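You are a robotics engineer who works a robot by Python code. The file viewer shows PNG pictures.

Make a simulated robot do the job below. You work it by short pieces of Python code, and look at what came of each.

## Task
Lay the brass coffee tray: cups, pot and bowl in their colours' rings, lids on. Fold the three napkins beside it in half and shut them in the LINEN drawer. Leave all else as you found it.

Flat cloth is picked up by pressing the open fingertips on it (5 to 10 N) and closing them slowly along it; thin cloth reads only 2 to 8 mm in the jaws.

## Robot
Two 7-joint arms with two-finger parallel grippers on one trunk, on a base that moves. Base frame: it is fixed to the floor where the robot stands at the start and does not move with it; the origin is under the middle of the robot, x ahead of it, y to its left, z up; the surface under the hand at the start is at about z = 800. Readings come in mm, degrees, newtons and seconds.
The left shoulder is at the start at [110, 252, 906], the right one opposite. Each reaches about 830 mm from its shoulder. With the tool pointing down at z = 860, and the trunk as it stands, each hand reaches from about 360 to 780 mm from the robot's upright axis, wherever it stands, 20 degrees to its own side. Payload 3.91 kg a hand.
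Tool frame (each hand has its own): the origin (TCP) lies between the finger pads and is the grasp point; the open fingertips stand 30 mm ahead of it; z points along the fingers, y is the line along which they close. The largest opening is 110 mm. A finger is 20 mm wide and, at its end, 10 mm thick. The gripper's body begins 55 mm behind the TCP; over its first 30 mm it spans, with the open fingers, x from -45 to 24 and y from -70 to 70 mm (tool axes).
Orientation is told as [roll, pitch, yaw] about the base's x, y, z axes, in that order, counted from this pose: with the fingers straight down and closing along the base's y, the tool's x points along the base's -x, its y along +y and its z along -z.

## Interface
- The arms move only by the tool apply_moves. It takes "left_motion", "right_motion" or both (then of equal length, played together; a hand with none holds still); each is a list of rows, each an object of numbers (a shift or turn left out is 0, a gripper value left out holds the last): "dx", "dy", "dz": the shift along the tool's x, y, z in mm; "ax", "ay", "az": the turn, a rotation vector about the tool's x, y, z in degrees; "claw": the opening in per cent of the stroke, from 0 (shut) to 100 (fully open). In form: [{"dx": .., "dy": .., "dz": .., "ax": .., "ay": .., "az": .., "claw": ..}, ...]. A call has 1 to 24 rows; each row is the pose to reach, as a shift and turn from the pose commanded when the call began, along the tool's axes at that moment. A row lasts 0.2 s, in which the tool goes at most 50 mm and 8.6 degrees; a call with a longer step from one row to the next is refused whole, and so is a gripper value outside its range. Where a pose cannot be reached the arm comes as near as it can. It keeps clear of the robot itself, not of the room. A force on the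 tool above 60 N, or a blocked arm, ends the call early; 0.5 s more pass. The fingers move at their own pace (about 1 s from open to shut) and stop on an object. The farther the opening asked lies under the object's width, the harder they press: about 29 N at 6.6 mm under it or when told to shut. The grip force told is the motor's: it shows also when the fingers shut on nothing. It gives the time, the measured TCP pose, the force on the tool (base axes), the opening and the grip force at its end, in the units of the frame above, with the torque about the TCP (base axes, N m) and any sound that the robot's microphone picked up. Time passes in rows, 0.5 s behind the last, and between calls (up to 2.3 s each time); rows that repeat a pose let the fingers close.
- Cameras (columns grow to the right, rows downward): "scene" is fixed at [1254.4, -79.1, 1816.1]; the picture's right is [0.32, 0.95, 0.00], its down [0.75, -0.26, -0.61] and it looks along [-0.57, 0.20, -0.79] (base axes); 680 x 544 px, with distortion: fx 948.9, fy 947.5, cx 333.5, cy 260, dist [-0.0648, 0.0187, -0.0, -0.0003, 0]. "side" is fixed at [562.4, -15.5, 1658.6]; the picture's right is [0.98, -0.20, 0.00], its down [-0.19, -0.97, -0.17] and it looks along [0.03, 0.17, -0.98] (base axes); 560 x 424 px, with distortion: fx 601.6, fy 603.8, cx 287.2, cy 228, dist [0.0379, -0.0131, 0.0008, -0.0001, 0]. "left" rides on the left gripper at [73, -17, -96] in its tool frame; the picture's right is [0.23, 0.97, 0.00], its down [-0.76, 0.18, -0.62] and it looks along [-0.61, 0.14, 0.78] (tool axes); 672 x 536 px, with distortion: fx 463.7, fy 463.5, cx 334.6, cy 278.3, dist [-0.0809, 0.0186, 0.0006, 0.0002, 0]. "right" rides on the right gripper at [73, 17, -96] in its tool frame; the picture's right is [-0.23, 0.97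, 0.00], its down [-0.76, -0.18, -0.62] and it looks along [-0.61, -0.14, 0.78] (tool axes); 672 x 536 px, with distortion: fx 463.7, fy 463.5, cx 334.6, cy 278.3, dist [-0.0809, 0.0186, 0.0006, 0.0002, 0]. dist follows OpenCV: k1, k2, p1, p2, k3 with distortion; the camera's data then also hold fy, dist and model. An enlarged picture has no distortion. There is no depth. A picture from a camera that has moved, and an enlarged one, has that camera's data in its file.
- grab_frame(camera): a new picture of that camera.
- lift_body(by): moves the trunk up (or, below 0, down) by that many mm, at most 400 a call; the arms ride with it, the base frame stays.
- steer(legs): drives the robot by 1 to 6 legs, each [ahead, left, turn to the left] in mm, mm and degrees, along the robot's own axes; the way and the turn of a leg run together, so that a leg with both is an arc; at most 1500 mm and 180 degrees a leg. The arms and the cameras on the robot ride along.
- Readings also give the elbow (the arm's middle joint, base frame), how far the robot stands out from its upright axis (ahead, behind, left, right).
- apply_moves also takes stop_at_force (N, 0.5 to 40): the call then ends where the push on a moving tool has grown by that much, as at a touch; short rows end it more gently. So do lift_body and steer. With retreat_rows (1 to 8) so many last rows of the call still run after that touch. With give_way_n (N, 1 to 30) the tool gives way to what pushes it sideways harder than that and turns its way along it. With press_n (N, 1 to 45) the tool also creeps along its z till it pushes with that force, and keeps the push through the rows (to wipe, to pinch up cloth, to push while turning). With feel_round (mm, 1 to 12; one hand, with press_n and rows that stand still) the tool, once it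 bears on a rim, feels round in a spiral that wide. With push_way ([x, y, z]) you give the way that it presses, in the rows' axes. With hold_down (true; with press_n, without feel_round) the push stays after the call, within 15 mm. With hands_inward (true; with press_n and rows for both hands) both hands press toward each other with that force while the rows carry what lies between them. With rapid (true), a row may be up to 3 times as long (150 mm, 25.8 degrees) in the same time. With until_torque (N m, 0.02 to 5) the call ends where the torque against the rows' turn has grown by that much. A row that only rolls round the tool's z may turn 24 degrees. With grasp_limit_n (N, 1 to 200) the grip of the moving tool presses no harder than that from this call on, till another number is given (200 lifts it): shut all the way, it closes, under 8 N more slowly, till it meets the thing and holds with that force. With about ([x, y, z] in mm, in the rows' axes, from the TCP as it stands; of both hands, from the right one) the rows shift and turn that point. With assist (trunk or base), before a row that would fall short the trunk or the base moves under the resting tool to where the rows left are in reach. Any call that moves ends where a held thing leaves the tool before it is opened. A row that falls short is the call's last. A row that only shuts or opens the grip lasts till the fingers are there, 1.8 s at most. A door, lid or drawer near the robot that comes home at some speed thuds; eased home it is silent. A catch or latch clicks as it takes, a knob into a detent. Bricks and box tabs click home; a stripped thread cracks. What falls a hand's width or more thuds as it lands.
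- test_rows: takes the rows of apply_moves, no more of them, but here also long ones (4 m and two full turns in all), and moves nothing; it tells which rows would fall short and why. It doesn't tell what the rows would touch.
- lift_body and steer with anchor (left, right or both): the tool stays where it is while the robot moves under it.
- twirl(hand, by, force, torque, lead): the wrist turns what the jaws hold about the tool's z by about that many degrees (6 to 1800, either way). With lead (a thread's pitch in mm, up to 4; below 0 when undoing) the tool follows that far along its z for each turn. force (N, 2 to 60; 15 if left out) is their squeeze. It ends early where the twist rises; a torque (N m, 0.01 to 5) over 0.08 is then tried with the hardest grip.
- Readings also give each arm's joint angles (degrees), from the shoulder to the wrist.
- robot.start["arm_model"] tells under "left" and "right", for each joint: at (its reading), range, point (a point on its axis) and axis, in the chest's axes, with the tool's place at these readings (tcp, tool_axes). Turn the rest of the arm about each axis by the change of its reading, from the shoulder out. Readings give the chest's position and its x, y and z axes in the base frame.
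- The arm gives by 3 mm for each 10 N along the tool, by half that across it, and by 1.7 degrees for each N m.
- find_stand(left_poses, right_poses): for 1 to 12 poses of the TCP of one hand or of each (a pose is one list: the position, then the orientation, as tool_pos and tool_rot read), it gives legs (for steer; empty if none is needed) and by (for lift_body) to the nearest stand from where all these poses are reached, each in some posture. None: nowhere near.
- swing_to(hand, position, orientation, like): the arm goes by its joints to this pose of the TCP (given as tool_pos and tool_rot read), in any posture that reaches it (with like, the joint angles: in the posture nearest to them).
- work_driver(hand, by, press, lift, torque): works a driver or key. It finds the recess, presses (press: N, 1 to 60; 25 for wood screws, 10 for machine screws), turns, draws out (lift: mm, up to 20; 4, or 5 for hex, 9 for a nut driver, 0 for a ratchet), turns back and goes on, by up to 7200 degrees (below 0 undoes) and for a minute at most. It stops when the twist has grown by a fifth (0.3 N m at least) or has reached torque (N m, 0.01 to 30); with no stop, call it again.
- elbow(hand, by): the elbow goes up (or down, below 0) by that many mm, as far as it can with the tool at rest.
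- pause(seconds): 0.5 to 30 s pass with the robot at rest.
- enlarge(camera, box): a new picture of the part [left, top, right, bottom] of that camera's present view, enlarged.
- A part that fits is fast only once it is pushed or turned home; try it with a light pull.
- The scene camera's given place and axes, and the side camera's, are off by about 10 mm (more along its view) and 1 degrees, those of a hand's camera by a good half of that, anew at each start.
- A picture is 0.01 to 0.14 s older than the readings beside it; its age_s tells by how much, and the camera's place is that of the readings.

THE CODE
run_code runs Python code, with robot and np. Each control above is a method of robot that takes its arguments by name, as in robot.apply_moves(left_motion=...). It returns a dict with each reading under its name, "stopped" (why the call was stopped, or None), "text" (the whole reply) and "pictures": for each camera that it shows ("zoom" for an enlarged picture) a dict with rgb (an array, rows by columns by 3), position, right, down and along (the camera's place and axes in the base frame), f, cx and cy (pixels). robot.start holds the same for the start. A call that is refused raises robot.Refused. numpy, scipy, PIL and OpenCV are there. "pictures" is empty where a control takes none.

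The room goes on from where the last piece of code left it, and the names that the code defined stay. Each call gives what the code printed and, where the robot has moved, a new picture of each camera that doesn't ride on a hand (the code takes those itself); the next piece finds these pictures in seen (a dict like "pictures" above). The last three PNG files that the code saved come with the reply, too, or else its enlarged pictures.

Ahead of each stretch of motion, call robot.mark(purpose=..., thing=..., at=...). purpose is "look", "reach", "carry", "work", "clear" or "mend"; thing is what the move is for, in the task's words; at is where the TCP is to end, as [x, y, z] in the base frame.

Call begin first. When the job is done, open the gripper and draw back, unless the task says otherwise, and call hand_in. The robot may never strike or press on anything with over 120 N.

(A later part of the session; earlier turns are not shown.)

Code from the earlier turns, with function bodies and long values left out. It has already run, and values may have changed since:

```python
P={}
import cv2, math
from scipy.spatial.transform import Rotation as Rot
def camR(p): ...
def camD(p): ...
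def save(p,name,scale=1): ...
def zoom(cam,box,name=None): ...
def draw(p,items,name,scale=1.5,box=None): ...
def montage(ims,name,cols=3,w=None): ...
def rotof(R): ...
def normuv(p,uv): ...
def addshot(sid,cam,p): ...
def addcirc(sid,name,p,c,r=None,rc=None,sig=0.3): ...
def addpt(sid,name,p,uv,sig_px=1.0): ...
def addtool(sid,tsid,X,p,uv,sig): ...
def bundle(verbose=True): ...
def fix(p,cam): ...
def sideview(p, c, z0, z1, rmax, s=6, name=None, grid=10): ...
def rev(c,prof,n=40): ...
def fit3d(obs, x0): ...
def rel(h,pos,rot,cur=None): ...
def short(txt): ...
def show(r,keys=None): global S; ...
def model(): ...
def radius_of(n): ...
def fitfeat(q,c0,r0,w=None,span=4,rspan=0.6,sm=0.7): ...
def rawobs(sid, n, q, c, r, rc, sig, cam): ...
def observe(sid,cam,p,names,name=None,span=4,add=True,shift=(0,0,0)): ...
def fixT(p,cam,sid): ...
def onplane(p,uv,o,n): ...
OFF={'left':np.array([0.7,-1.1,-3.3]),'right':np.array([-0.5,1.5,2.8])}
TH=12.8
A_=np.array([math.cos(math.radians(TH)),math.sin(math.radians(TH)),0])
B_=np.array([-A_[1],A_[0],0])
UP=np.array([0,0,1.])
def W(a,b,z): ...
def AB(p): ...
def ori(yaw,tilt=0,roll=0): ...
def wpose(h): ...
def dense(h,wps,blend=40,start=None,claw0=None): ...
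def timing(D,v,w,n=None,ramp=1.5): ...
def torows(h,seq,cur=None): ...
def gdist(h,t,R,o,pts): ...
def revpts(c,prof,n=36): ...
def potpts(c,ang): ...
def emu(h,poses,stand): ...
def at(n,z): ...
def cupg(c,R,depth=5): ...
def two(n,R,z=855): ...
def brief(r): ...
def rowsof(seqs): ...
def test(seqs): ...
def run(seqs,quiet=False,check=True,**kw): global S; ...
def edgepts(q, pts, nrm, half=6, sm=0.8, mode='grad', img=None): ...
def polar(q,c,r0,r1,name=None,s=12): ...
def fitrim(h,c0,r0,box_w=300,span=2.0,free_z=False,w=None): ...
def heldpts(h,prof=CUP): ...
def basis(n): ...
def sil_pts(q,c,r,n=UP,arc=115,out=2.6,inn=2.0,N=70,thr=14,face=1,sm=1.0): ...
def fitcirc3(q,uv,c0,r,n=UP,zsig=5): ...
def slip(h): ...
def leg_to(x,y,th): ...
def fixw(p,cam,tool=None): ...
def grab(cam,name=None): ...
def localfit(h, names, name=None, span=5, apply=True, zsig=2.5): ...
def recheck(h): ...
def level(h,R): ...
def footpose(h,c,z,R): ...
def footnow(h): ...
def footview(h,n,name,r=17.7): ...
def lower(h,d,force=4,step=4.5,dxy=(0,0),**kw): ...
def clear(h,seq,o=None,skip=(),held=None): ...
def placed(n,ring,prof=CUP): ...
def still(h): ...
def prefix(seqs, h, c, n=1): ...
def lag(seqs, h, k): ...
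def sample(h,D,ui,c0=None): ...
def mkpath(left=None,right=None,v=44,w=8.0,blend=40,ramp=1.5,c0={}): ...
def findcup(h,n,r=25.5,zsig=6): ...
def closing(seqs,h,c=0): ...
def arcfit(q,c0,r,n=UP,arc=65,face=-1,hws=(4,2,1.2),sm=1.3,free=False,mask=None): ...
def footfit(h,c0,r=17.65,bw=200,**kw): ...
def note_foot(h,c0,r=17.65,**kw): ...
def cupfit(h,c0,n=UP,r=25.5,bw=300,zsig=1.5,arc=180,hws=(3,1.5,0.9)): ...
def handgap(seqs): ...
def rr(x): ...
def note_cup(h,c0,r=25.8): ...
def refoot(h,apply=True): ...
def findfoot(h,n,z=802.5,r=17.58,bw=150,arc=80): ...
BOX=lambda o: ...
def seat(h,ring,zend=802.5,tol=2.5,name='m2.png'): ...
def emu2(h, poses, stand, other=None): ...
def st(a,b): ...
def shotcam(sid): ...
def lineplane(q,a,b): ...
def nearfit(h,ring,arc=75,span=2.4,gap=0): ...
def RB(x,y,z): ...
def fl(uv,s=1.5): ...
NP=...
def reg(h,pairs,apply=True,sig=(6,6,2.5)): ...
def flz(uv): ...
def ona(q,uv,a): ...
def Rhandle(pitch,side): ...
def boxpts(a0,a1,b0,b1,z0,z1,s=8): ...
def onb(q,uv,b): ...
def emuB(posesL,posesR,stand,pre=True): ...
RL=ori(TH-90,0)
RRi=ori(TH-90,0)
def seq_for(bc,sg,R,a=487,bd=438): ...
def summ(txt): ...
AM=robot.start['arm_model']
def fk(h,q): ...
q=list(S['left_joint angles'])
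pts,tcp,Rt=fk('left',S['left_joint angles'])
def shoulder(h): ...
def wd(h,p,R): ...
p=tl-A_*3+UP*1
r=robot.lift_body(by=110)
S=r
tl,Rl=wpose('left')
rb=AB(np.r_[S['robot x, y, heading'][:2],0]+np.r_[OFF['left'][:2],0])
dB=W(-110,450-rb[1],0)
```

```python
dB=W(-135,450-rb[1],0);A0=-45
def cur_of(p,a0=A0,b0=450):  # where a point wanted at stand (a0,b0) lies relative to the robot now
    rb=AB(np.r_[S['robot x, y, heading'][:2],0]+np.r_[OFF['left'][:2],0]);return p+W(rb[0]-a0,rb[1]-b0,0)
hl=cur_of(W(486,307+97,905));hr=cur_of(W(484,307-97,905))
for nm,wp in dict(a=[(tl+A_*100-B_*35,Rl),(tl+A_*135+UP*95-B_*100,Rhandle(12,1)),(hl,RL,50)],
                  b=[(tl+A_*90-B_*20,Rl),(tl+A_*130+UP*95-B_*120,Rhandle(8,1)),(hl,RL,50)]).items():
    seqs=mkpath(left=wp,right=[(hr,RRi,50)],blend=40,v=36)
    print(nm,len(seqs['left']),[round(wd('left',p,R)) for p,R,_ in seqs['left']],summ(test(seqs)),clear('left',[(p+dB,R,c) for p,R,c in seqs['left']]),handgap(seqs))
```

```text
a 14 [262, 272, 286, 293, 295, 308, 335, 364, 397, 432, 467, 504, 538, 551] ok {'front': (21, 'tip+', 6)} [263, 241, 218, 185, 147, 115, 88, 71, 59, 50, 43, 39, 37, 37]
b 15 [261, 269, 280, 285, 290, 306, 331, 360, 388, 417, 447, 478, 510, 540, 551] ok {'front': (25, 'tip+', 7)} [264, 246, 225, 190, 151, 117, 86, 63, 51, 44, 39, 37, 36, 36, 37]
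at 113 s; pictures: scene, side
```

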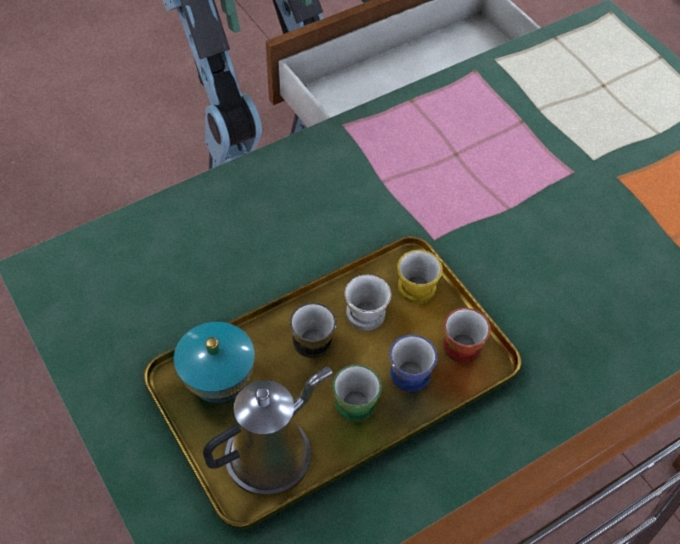

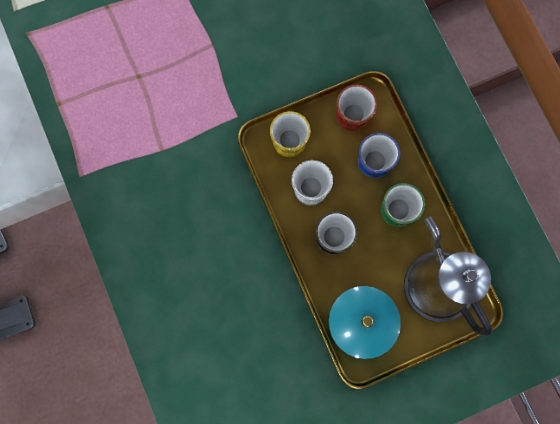

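```python
robot.mark(purpose='mend',thing='left arm, folded too close to the body at the handle of the LINEN drawer',at=(tl+dB).tolist())
r=robot.steer(legs=[[float(dB@A_),float(dB@B_),0]]);S=r;brief(r);print(AB(np.r_[S['robot x, y, heading'][:2],0]+np.r_[OFF['left'][:2],0]),r['robot x, y, heading'])
if r['stopped'] is None:
    tl,Rl=wpose('left');hl=cur_of(W(486,307+97,905));hr=cur_of(W(484,307-97,905))
    seqs=mkpath(left=[(tl+A_*90-B_*20,Rl),(tl+A_*128+UP*95-B_*120,Rhandle(8,1)),(hl,RL,50)],right=[(hr,RRi,50)],blend=40,v=40)
    cl=clear('left',seqs['left']);print(cl,clear('right',seqs['right']),handgap(seqs));assert min(v[0] for v in cl.values())>12
    robot.mark(purpose='reach',thing='pink napkin',at=W(486,404,833).tolist())
    r=run(seqs)
```

```text
t=115.5 stop=None
 left: w=[-215.7, 556.8, 719.2] rot=[38.2, -0.1, -77.2] F=[0.8, -0.2, -0.3] T=[0.06, 0.06, 0.02] op=36.9 gf=0.0 q=[56, 38, -112, 143, -26, -109, 10]
 right: w=[22.9, 293.6, 969.5] rot=[-0.2, -15.0, 12.5] F=[-0.4, -0.2, 0.0] T=[0.03, -0.03, -0.02] op=107.6 gf=0.1 q=[125, 47, -86, 140, -96, 93, -88]
 stops so far: 1
[-295.4  447.2    0. ] [-392.1, 373.3, 12.6]
{'front': (23, 'tip+', 6)} {} [264, 243, 219, 180, 141, 108, 77, 59, 48, 42, 38, 36, 36, 37]
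t=118.8 stop=None
 left: w=[141.0, 443.4, 905.2] rot=[-0.4, -0.1, -77.4] F=[0.5, -0.4, 0.0] T=[0.06, 0.04, 0.0] op=50.7 gf=0.1 q=[108, 1, -74, 74, 74, -101, -20]
 right: w=[182.0, 253.4, 904.7] rot=[-0.2, 0.1, -77.2] F=[-0.5, -0.1, 0.2] T=[0.01, -0.07, 0.0] op=51.2 gf=0.0 q=[115, 46, -86, 100, -93, 91, -37]
 left joints allow a turn about the tool's z of: [150.0, -200.0]
 right joints allow a turn about the tool's z of: [210.0, -130.0]
 stops so far: 1
at 119 s; pictures: scene, side
```

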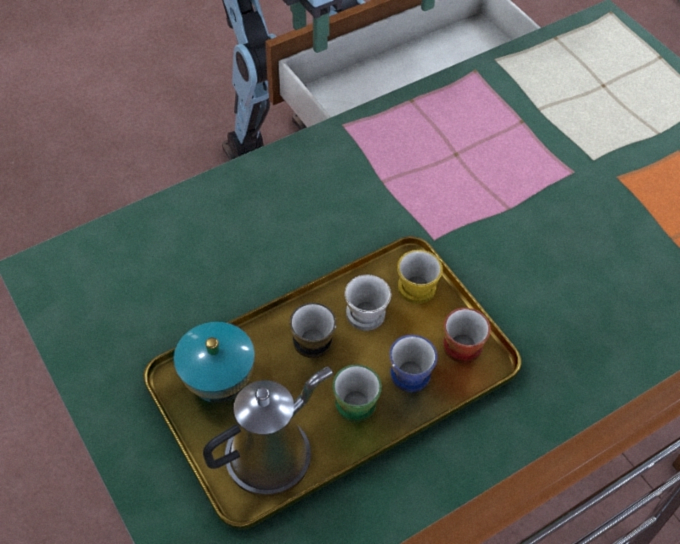

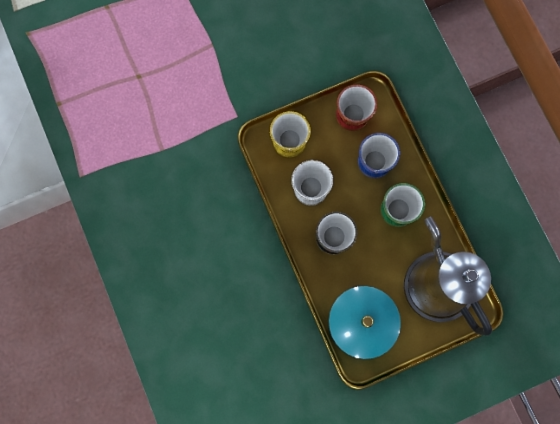

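```python
def seq_for(bc,sg,R,a=487,bd=438):
    return [(W(a,bc+sg*97,900),R),(W(a,bc+sg*97,832),R),(W(a,bc+sg*97,950),R),(W(400,(bc+bd)/2+sg*97,950),R),(W(312,bd+sg*97,900),R),(W(312,bd+sg*97,790),R),(W(255,bd+sg*97,745),R),(W(196,bd+sg*97,695),R),(W(186,bd+sg*97,740),R),(W(250,bd+sg*97,810),R),(W(290,bd+sg*97,880),R)]
def shifted(poses,a0,b0): return [(cur_of(p,a0,b0),R) for p,R in poses]
def testB(L,Rr):
    return summ(robot.test_rows(left_motion=[rel('left',p,R,wpose('left')) for p,R in L],right_motion=[rel('right',p,R,wpose('right')) for p,R in Rr])['text'])
for a0,b0 in[(-110,450),(-90,450),(-70,450),(-45,450),(-20,450),(5,450)]:
    L=seq_for(307,1,RL)+seq_for(594,1,RL);Rr=seq_for(307,-1,RRi)+seq_for(594,-1,RRi)
    print((a0,b0),testB(shifted(L,a0,b0),shifted(Rr,a0,b0)),'| wd',round(wd('left',cur_of(W(186,535,740),a0,b0),RL)),round(wd('left',cur_of(W(250,535,810),a0,b0),RL)),
     '| drag',[testB(shifted([(W(487,691,900),RL),(W(600,597,900),ori(TH,tl_)),(W(668,597,830),ori(TH,tl_))],a0,b0),shifted([(W(450,300,900),RRi)]*3,a0,b0)) for tl_ in(15,30)])
```

```text
(-110, 450) ok | wd 328 348 | drag ['l[3] the arm is stretched 34.0/0.0', 'ok']
(-90, 450) ok | wd 315 332 | drag ['l[3] the arm is stretched 8.0/0.0', 'ok']
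(-70, 450) ok | wd 303 316 | drag ['ok', 'ok']
(-45, 450) ok | wd 288 297 | drag ['ok', 'ok']
(-20, 450) ok | wd 275 278 | drag ['ok', 'ok']
(5, 450) r[9, 10, 11, 20, 21, 22] joint 4 at its end (1 is at the sh 4.0/0.0 | wd 264 261 | drag ['ok', 'ok']
at 119 s; pictures: scene, side
```

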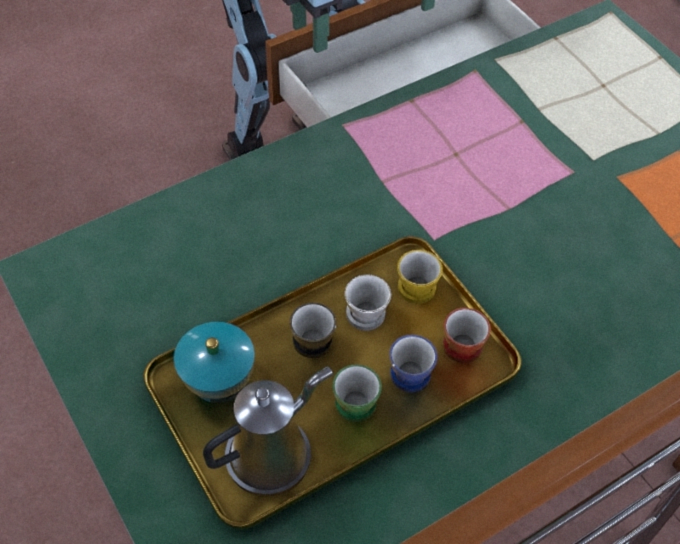

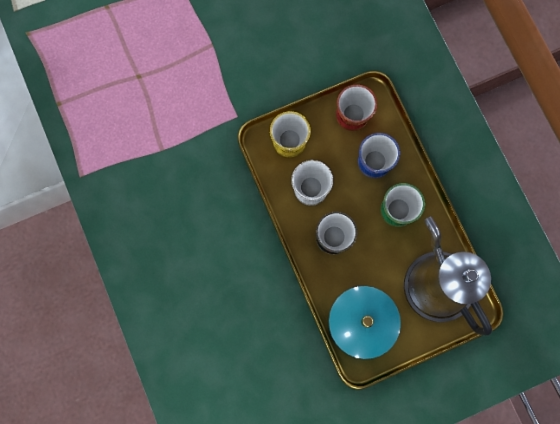

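```python
def planAB(p,z,a0,a1,b0,b1,s=2.0):
    H=int((a1-a0)*s);Wd=int((b1-b0)*s);aa,bb=np.meshgrid(a1-np.arange(H)/s,b1-np.arange(Wd)/s,indexing='ij')
    pts=aa.reshape(-1,1)*A_+bb.reshape(-1,1)*B_+z*UP
    Xc=(pts-np.array(p['position']))@camR(p).T;xn=Xc[:,0]/Xc[:,2];yn=Xc[:,1]/Xc[:,2];r2=xn*xn+yn*yn;k1,k2,p1,p2,k3=camD(p);rad=1+k1*r2+k2*r2*r2
    u=(xn*rad+2*p1*xn*yn+p2*(r2+2*xn*xn))*p['f']+p['cx'];v=(yn*rad+p1*(r2+2*yn*yn)+2*p2*xn*yn)*p.get('fy',p['f'])+p['cy'];u[(Xc[:,2]<10)|(r2>1.3)]=-10
    return cv2.remap(p['rgb'],u.reshape(H,Wd).astype(np.float32),v.reshape(H,Wd).astype(np.float32),cv2.INTER_CUBIC)
def gridAB(im,a0,a1,b0,b1,s=2.0,g=50):
    im=im.copy();ov=im.copy();H,Wd=im.shape[:2]
    for a in range(int(math.ceil(a0/g)*g),int(a1)+1,g):
        r=int(round((a1-a)*s));cv2.line(ov,(0,r),(Wd,r),(255,255,255),1)
        for I in(im,ov): cv2.putText(I,str(a),(2,r-2),0,0.4,(255,255,0),1)
    for b in range(int(math.ceil(b0/g)*g),int(b1)+1,g):
        c=int(round((b1-b)*s));cv2.line(ov,(c,0),(c,H),(255,255,255),1)
        for I in(im,ov): cv2.putText(I,str(b),(c+2,12),0,0.4,(255,255,0),1)
    return cv2.addWeighted(im,0.78,ov,0.22,0)
zn=fix(zoom('scene',[330,0,680,260]),'scene');ext=(330,760,160,750)
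im=planAB(zn,803,*ext);save(gridAB(im,*ext),'m1.png')
f_=im.astype(int);mask=((f_[...,0]>110)&(f_[...,2]>100))
MID={}
for nm,bs in(('pink',(210,240,307,375,404)),('white',(497,530,594,660,691))):
    for b in bs:
        col=mask[:,int((750-b)*2)];idx=np.where(col)[0];aa=760-idx/2;aa=aa[(aa>345)&(aa<635)];print(nm,b,aa.min(),aa.max(),(aa.min()+aa.max())/2)
    for a in(470,487,500):
        row=mask[int((760-a)*2)];bb=750-np.where(row)[0]/2;bb=bb[(bb<450)] if nm=='pink' else bb[(bb>450)&(bb<738)];print('  a',a,bb.min(),bb.max())
rb=AB(np.r_[S['robot x, y, heading'][:2],0]+np.r_[OFF['left'][:2],0])
r=robot.steer(legs=[[float(-70-rb[0]),float(450-rb[1]),0.2]]);S=r;brief(r);print(AB(np.r_[S['robot x, y, heading'][:2],0]+np.r_[OFF['left'][:2],0]),r['robot x, y, heading'])
grab('left');grab('right')
pts=np.array([p for d in NP.values() for p in d.values()])
montage([draw(fixw(P[h],h),[pts[:8],pts[8:16],pts[16:]],None,1) for h in('left','right')],'m2.png',2)
```

```text
pink 210 359.0 605.5 482.25
pink 240 364.0 607.5 485.75
pink 307 372.0 615.5 493.75
pink 375 368.5 611.0 489.75
pink 404 366.0 610.5 488.25
  a 470 181.0 431.5
  a 487 179.5 426.0
  a 500 178.5 429.0
white 497 360.0 606.0 483.0
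white 530 364.5 608.5 486.5
white 594 371.5 616.0 493.75
white 660 368.0 594.0 481.0
white 691 366.5 562.0 464.25
  a 470 468.0 718.5
  a 487 466.5 717.5
  a 500 465.5 716.5
t=120.4 stop=None
 left: w=[369.0, 497.5, 903.2] rot=[-0.6, 0.0, -77.3] F=[1.0, -0.2, -0.5] T=[0.04, 0.09, -0.02] op=50.7 gf=0.0 q=[108, 1, -74, 74, 74, -101, -20]
 right: w=[410.5, 307.4, 902.9] rot=[-0.4, 0.1, -77.1] F=[0.4, -0.1, 0.0] T=[0.01, 0.03, 0.0] op=51.2 gf=0.1 q=[115, 46, -86, 100, -93, 91, -37]
 stops so far: 1
[-62.6 452.5   0. ] [-166.2, 430.1, 13.0]
at 120 s; pictures: scene, side, m1.png, m2.png
```

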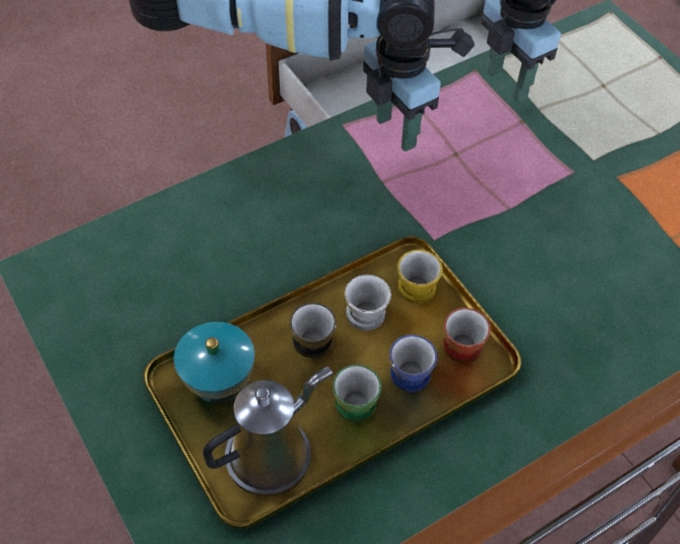

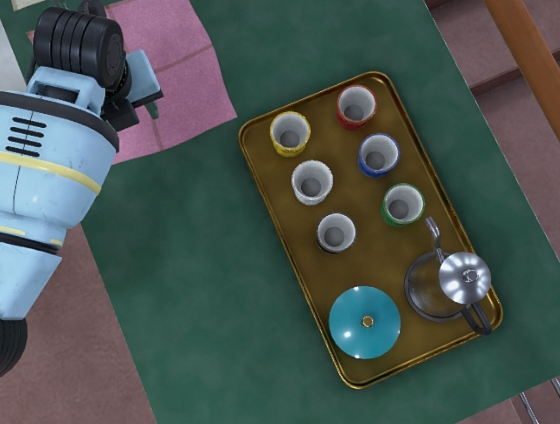

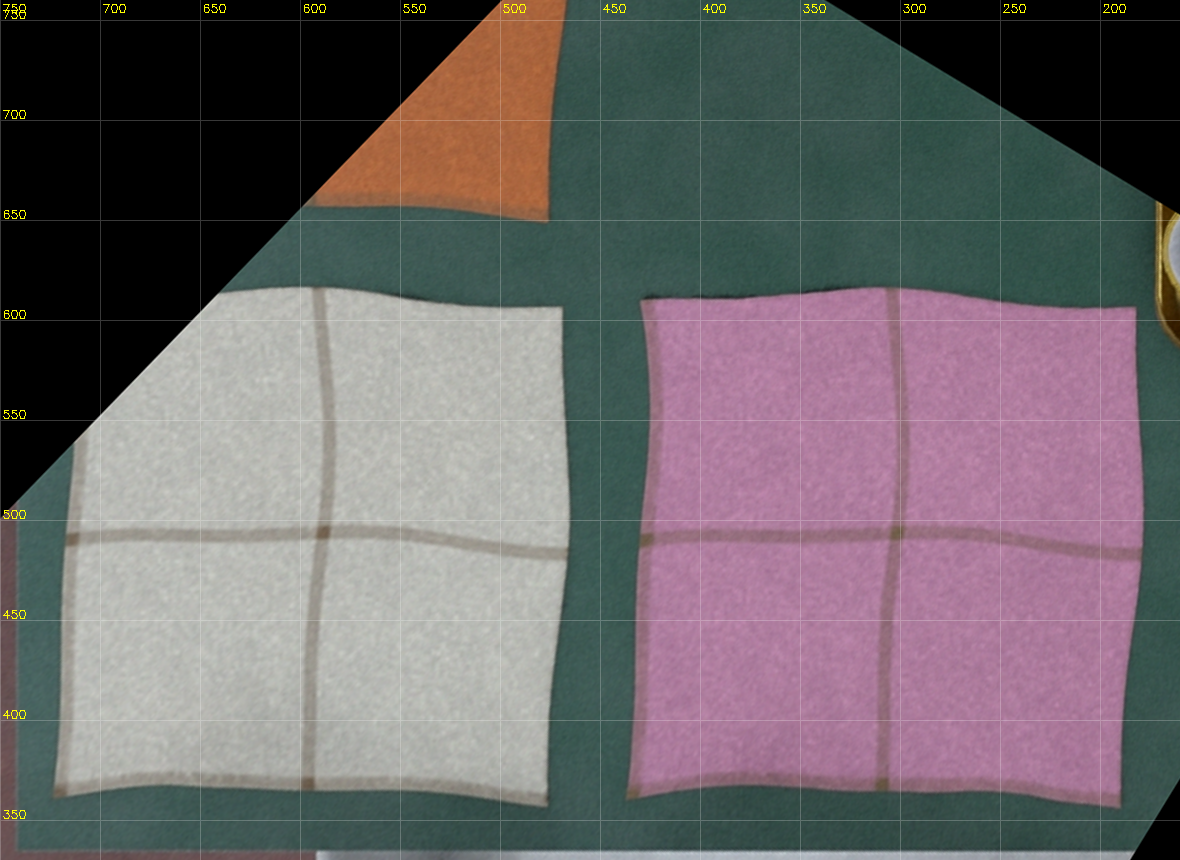

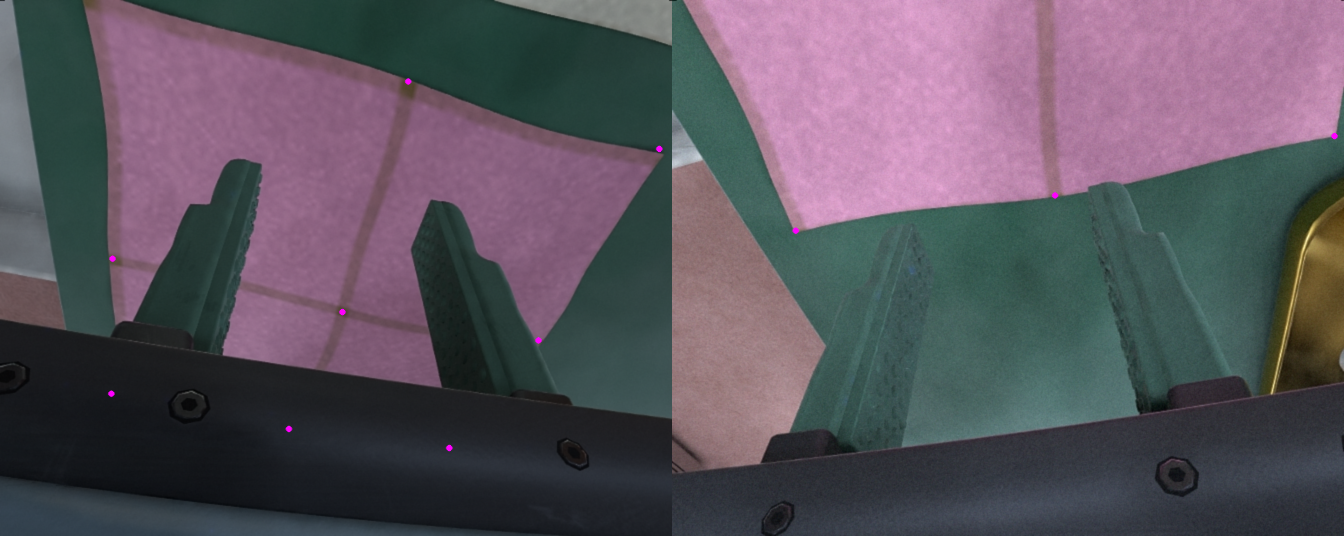

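```python
reg('left',[(NP['pink']['mL'],(409,83)),(NP['pink']['FL'],(663,155)),(NP['pink']['mid'],(343,315)),(NP['pink']['mN'],(109,259)),(NP['pink']['mF'],(537,344))],sig=(4,4,2))
reg('right',[(NP['pink']['NR'],(797-672,232)),(NP['pink']['FR'],(1337-672,135)),(NP['pink']['mR'],(1052-672,197))],sig=(4,4,2))
def Rfold(pL,pR):
    d=pL-pR;return ori(math.degrees(math.atan2(d[1],d[0]))-180,0)
pL,pR=W(487.5,402,837),W(482.5,206,837);RF=Rfold(pL,pR);print(rotof(RF))
seqs=mkpath(left=[(pL,RF)],right=[(pR,RF)],v=30)
r=run(seqs)
robot.mark(purpose='work',thing='pink napkin (pinch its middle line)',at=(pL-UP*4).tolist())
r=run({h:[still(h)]*5 for h in('left','right')},press_n=7)
grab('left');grab('right');montage([P['left'],P['right']],'m1.png',2)
```

```text
left shift [-0.  -0.1 -3.2] res [-0.2, 0.0, -0.3, -3.9, -0.9, 0.3, 0.8, 2.6, 2.8, -0.3]
 OFF [ 4.9 -2.7 -2.9]
right shift [-0.8  0.3 -0.9] res [-0.7, -0.3, -0.3, 2.1, 4.4, -0.6]
 OFF [ 3.9 -0.9  5.2]
[  0.    0.  -78.7]
t=121.5 stop=None
 left: w=[383.3, 499.8, 838.7] rot=[0.1, 0.2, -78.6] F=[0.3, -0.3, 0.2] T=[0.04, 0.03, -0.01] op=50.7 gf=0.3 q=[103, -1, -77, 67, 70, -95, -26]
 right: w=[421.8, 307.8, 838.3] rot=[0.2, -0.2, -78.6] F=[-0.3, -0.1, 0.3] T=[0.01, -0.02, 0.01] op=51.2 gf=0.1 q=[109, 44, -89, 95, -98, 85, -38]
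 left joints allow a turn about the tool's z of: [140.0, -210.0]
 right joints allow a turn about the tool's z of: [210.0, -130.0]
 stops so far: 1
t=123.3 stop=None
 left: w=[383.0, 499.9, 832.6] rot=[0.4, -0.1, -78.7] F=[1.8, 0.2, 8.0] T=[0.15, 0.13, -0.04] op=49.4 gf=0.1 q=[102, -1, -78, 67, 69, -94, -27]
 right: w=[421.0, 307.3, 833.4] rot=[-0.1, 0.0, -78.6] F=[-2.2, -0.9, 7.6] T=[-0.1, 0.22, 0.01] op=48.6 gf=1.0 q=[108, 44, -89, 94, -98, 84, -38]
 left_mean force: [0.55, -0.06, 5.04]
 right_mean force: [-0.34, -0.39, 5.16]
 left joints allow a turn about the tool's z of: [140.0, -220.0]
 right joints allow a turn about the tool's z of: [210.0, -130.0]
 stops so far: 1
at 123 s; pictures: scene, side, m1.png
```

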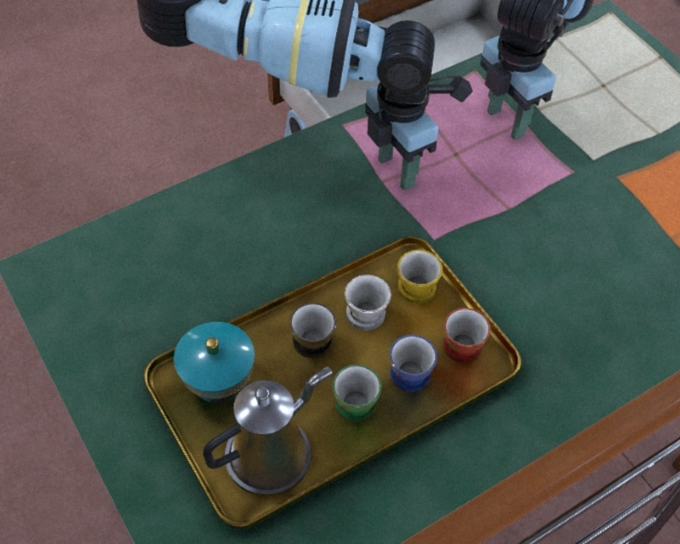

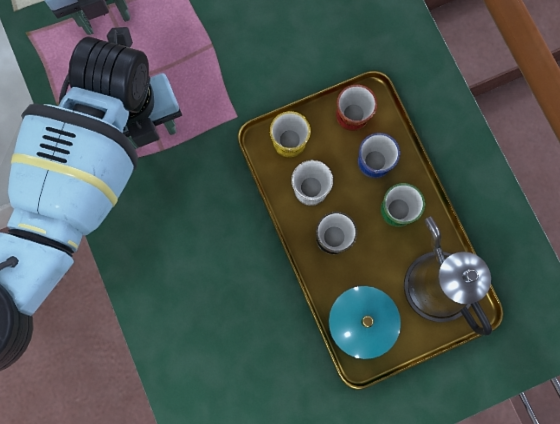

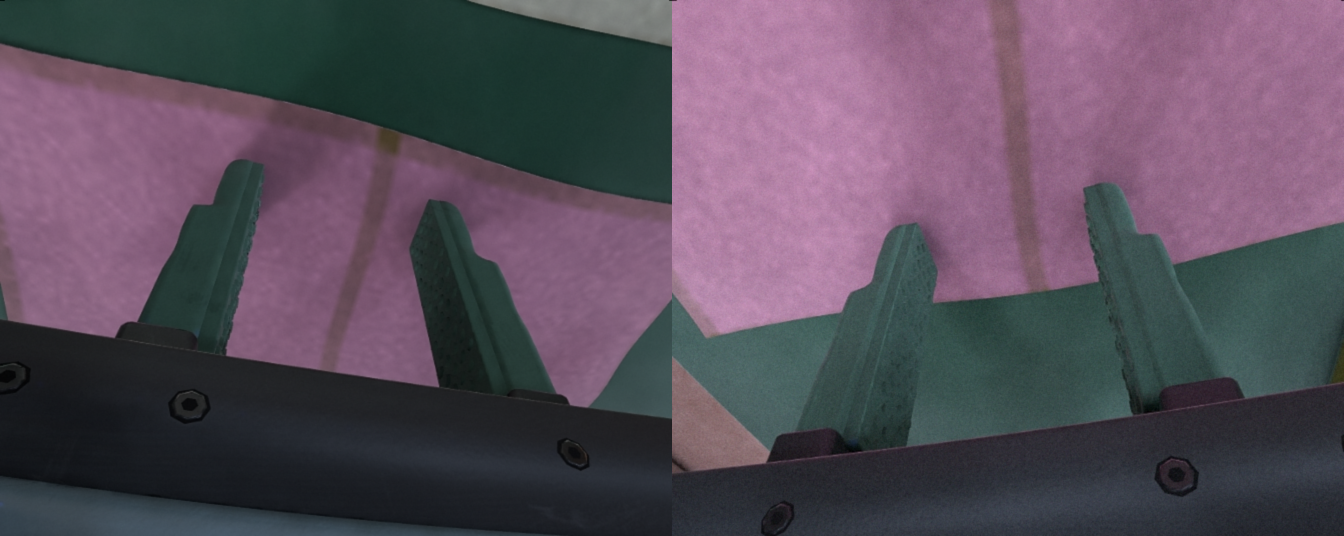

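```python
BIAS={'left':(np.array([0.3,-0.3,0.2]),np.array([0.04,0.03,-0.01])),'right':(np.array([-0.3,-0.1,0.3]),np.array([0.01,-0.02,0.01]))}
def cop(h):
    F=np.array(S[h+'_force'])-BIAS[h][0];T=np.array(S[h+'_ft_torque'])-BIAS[h][1]-np.cross([0,0,-0.03],F)
    p=np.array([-T[1],T[0],0])/max(F[2],1)*1000;return round(float(F[2]),1),np.round(AB(p)[:2]).tolist()
def rolled(h,deg):
    t,R=wpose(h);Q=Rot.from_rotvec(B_*math.radians(deg)).as_matrix();tip=t+R[:,2]*30;R2=Q@R;return (tip-R2[:,2]*30,R2,None)
print(cop('left'),cop('right'))
r=run({'left':[rolled('left',0.25)]*3,'right':[rolled('right',0.45)]*3},press_n=7)
print(cop('left'),cop('right'))
```

```text
(7.8, [-15.0, 16.0]) (7.3, [-27.0, -6.0])
t=124.0 stop=None
 left: w=[383.0, 499.9, 832.7] rot=[0.4, -0.1, -78.7] F=[1.6, 0.2, 5.1] T=[0.1, 0.08, -0.03] op=49.4 gf=0.0 q=[102, -1, -78, 67, 69, -94, -26]
 right: w=[421.4, 307.4, 833.2] rot=[-0.4, 0.0, -78.6] F=[-3.2, -0.6, 8.4] T=[-0.09, 0.1, -0.01] op=48.6 gf=1.1 q=[108, 44, -89, 94, -98, 84, -38]
 left_mean force: [1.01, 0.02, 6.25]
 right_mean force: [-2.57, -0.4, 6.58]
 left joints allow a turn about the tool's z of: [140.0, -220.0]
 right joints allow a turn about the tool's z of: [210.0, -130.0]
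 stops so far: 1
(4.9, [-16.0, 13.0]) (8.1, [-6.0, -9.0])
at 124 s; pictures: scene, side
```

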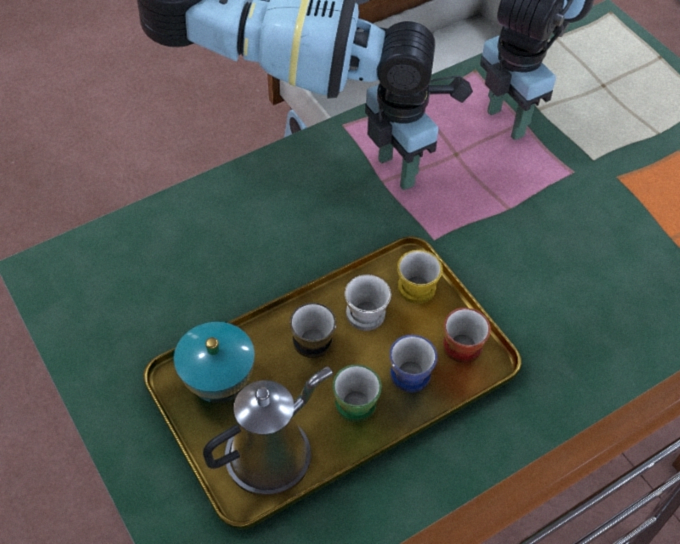

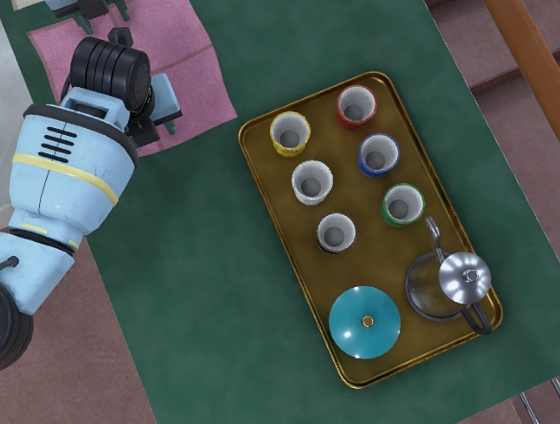

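```python
pl_=rolled('left',0.25);pr_=still('right')
ops=[43,37,31,25,19,13,0,0]
r=run({'left':[(pl_[0],pl_[1],o) for o in ops],'right':[(pr_[0],pr_[1],o) for o in ops]},press_n=7,grasp_limit_n=200)
grab('left');grab('right');montage([P['left'],P['right']],'m1.png',2);zoom('scene',[330,40,590,250],'m2.png')
```

```text
t=131.7 stop=None
 left: w=[384.5, 500.5, 832.4] rot=[0.0, -0.1, -78.7] F=[2.8, -0.9, 5.7] T=[0.1, -0.07, -0.02] op=1.3 gf=1.7 q=[102, -1, -77, 66, 69, -94, -27]
 right: w=[422.8, 309.0, 833.4] rot=[0.2, 0.3, -78.6] F=[0.1, 2.5, 7.5] T=[0.12, -0.05, 0.0] op=3.1 gf=7.5 q=[108, 44, -88, 94, -99, 84, -38]
 left_mean force: [2.82, -0.04, 7.06]
 right_mean force: [0.0, 1.62, 6.96]
 left joints allow a turn about the tool's z of: [140.0, -220.0]
 right joints allow a turn about the tool's z of: [210.0, -130.0]
 stops so far: 1
at 132 s; pictures: scene, side, m1.png, m2.png
```

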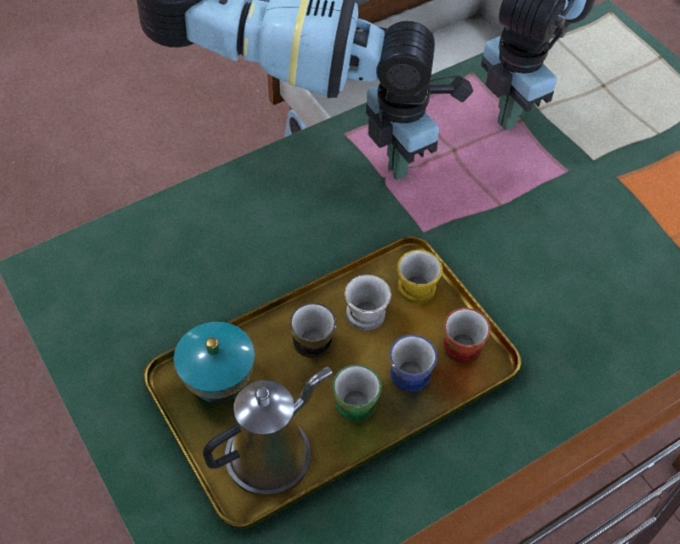

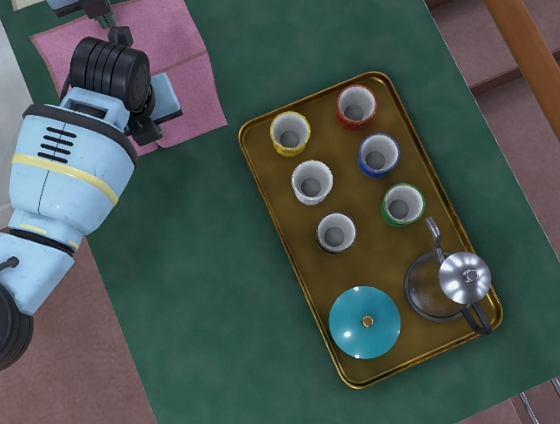

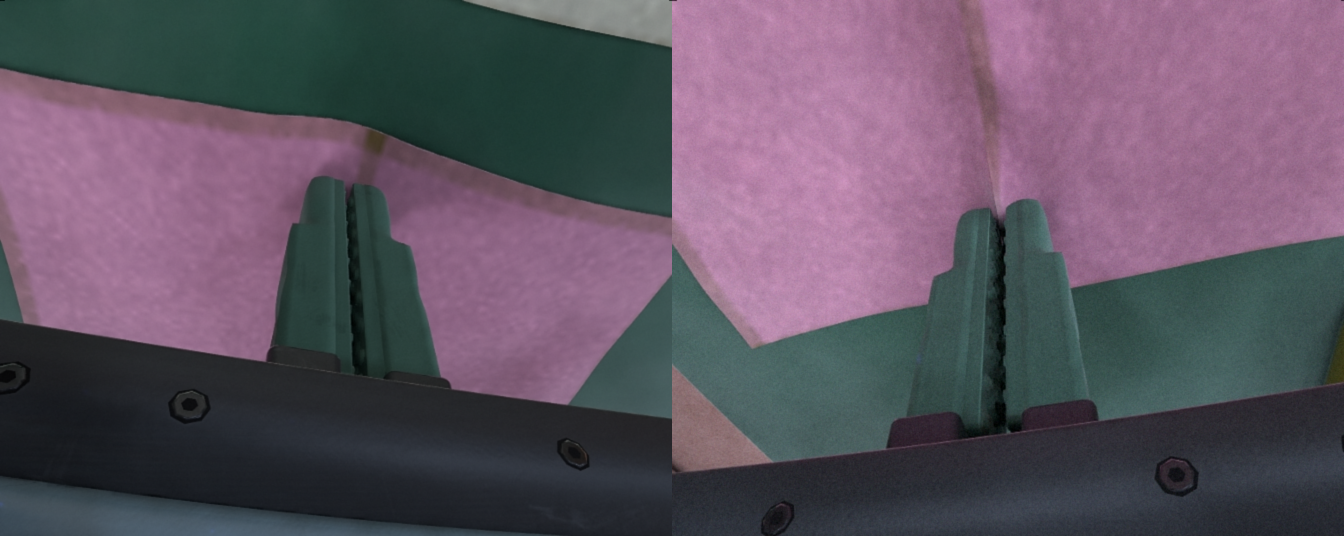

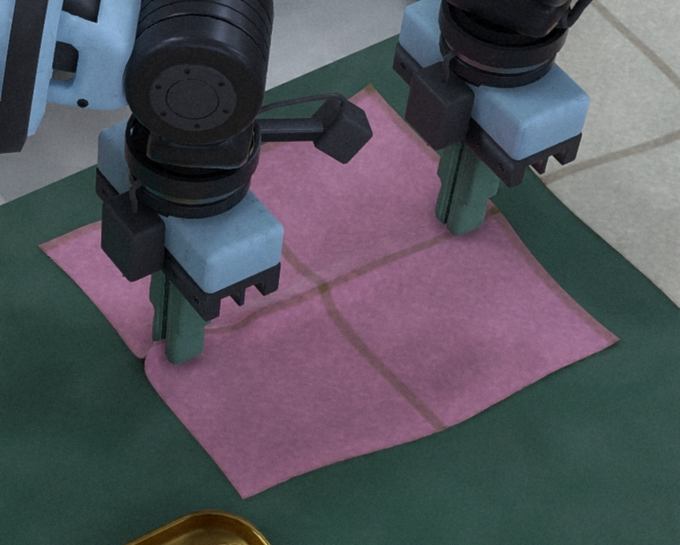

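```python
print(r['text'][:1500])
a=zoom('left',[280,100,420,240]);b=zoom('right',[260,140,400,280]);montage([a,b],'m1.png',2)
a=zoom('scene',[345,130,455,220]);b=zoom('scene',[460,70,570,160]);montage([a,b],'m2.png',2)
zn=fix(zoom('scene',[330,0,680,260]),'scene');ext=(330,660,160,480);save(gridAB(planAB(zn,803,*ext),*ext),'m3.png')
```

```text
time: 131.7
left_tool_pos: [379.6, 503.2, 835.3]
left_tool_rot: [0.0, -0.1, -78.7]
left_force: [2.8, -0.9, 5.7]
left_mean force: [2.82, -0.04, 7.06]
left_ft_torque: [0.1, -0.07, -0.02]
left_opening: 1.3
left_finger_force: 1.7
left_joint angles: [102.4, -0.9, -77.2, 66.2, 69.1, -94.5, -27.1]
left_elbow: [167.3, 727.1, 1012.0]
right_tool_pos: [418.9, 309.9, 828.2]
right_tool_rot: [0.2, 0.3, -78.6]
right_force: [0.1, 2.5, 7.5]
right_mean force: [0.0, 1.62, 6.96]
right_ft_torque: [0.12, -0.05, 0.0]
right_opening: 3.1
right_finger_force: 7.5
right_joint angles: [108.1, 44.0, -88.3, 94.1, -98.6, 84.0, -38.3]
right_elbow: [254.9, 50.0, 1053.1]
left joints allow a turn about the tool's z of: [140.0, -220.0]
right joints allow a turn about the tool's z of: [210.0, -130.0]
trunk travel left (down, up): [-367.0, 147.0]
robot x, y, heading: [-166.3, 430.0, 13.0]
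stands out: [600.0, 300.0, 310.0, 530.0]
chest position: [-113.8, 440.3, 1112.9]
chest axes: [[0.8489, 0.1919, -0.4925], [-0.2208, 0.9753, -0.0004], [0.4803, 0.109, 0.8703]]
stops so far: 1
at 132 s; pictures: m1.png, m2.png, m3.png
```

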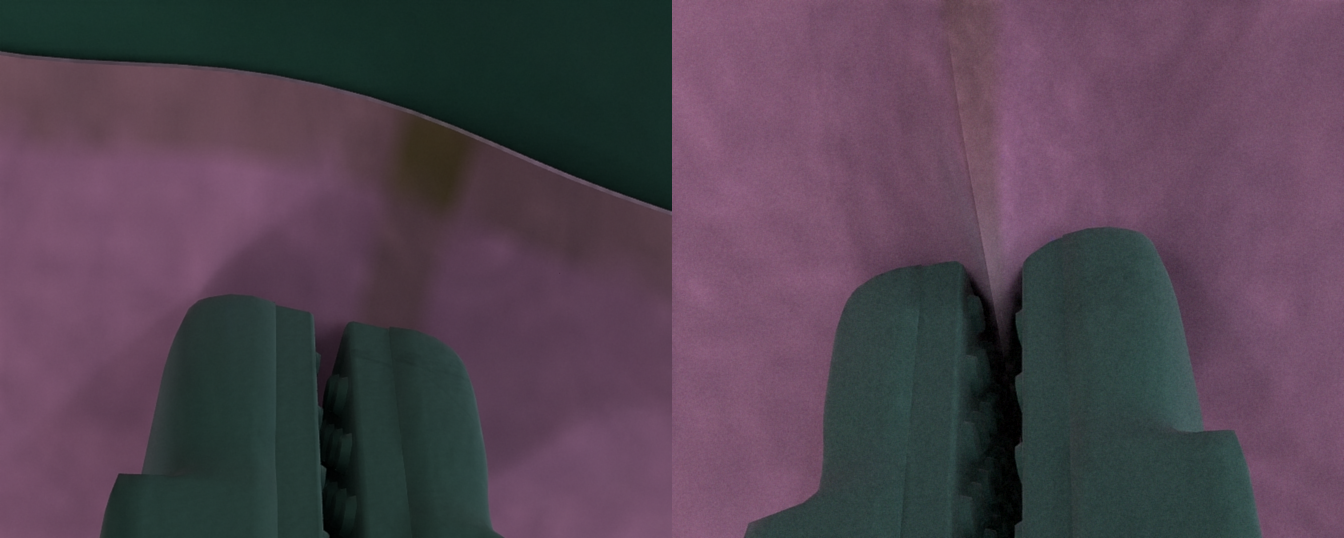

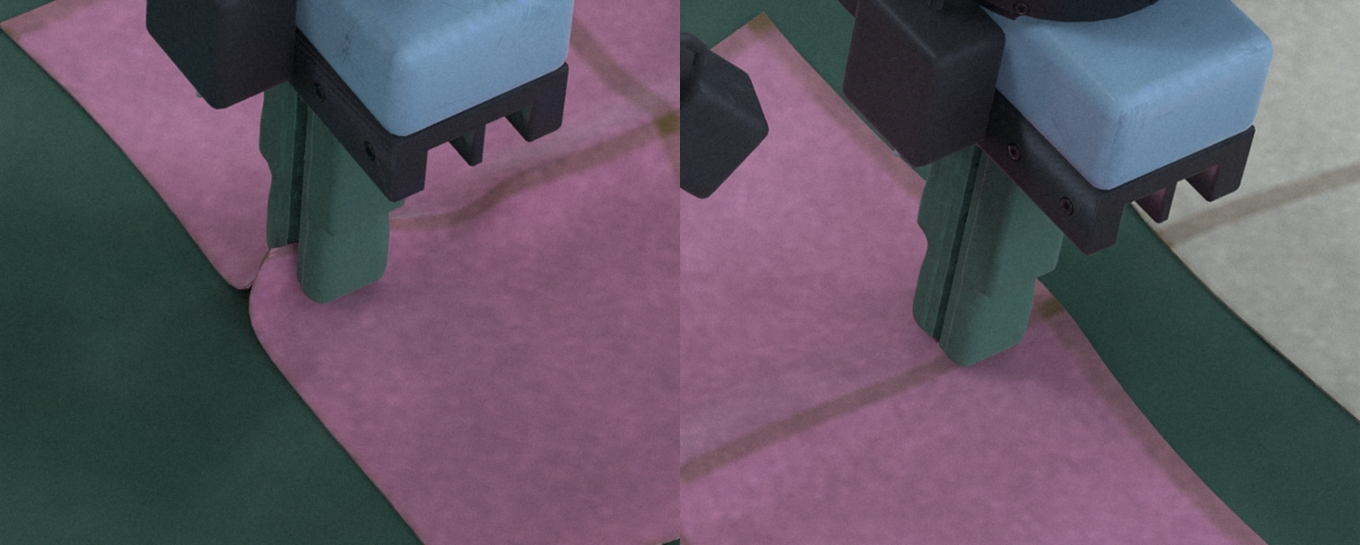

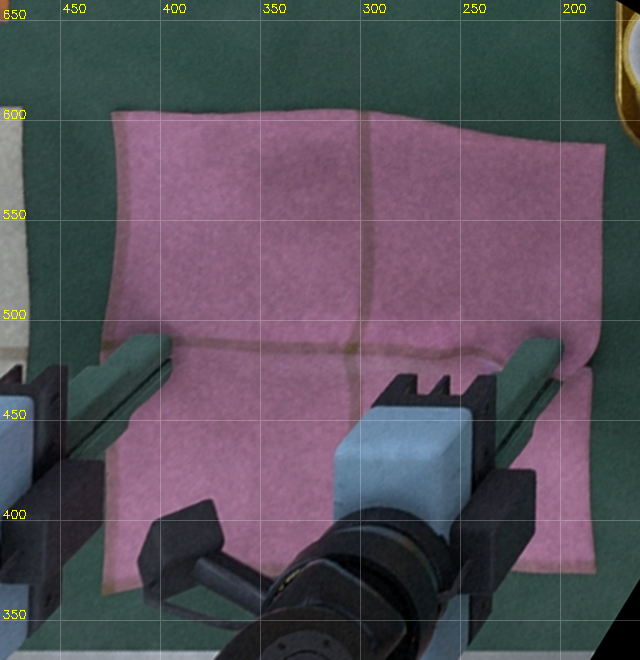

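```python
robot.mark(purpose='mend',thing='pink napkin (left pinch missed)',at=W(487,402,833).tolist())
tl,Rl=wpose('left');tr,Rr=wpose('right')
r=run({'left':[(tl+UP*5,Rl,None),(tl+UP*9,Rl,20),(tl+UP*9,Rl,52)],'right':[(tr+UP*1.5,Rr,0),(tr+UP*3,Rr,0),(tr+UP*3,Rr,0)]})
grab('left');grab('right');montage([P['left'],P['right']],'m1.png',2)
a=zoom('scene',[345,130,455,220]);b=zoom('scene',[460,70,570,160]);montage([a,b],'m2.png',2)
```

```text
t=132.6 stop=None
 left: w=[384.0, 500.7, 838.4] rot=[-0.4, 0.2, -78.8] F=[0.3, -0.3, 0.4] T=[0.05, 0.03, -0.01] op=52.0 gf=0.1 q=[103, -1, -77, 66, 70, -96, -27]
 right: w=[422.8, 308.4, 833.8] rot=[0.0, 0.2, -78.6] F=[-0.2, 1.0, 1.7] T=[0.04, -0.05, 0.0] op=2.6 gf=6.7 q=[108, 44, -88, 94, -98, 84, -38]
 left joints allow a turn about the tool's z of: [140.0, -210.0]
 right joints allow a turn about the tool's z of: [210.0, -130.0]
 stops so far: 1
at 133 s; pictures: scene, side, m1.png, m2.png
```

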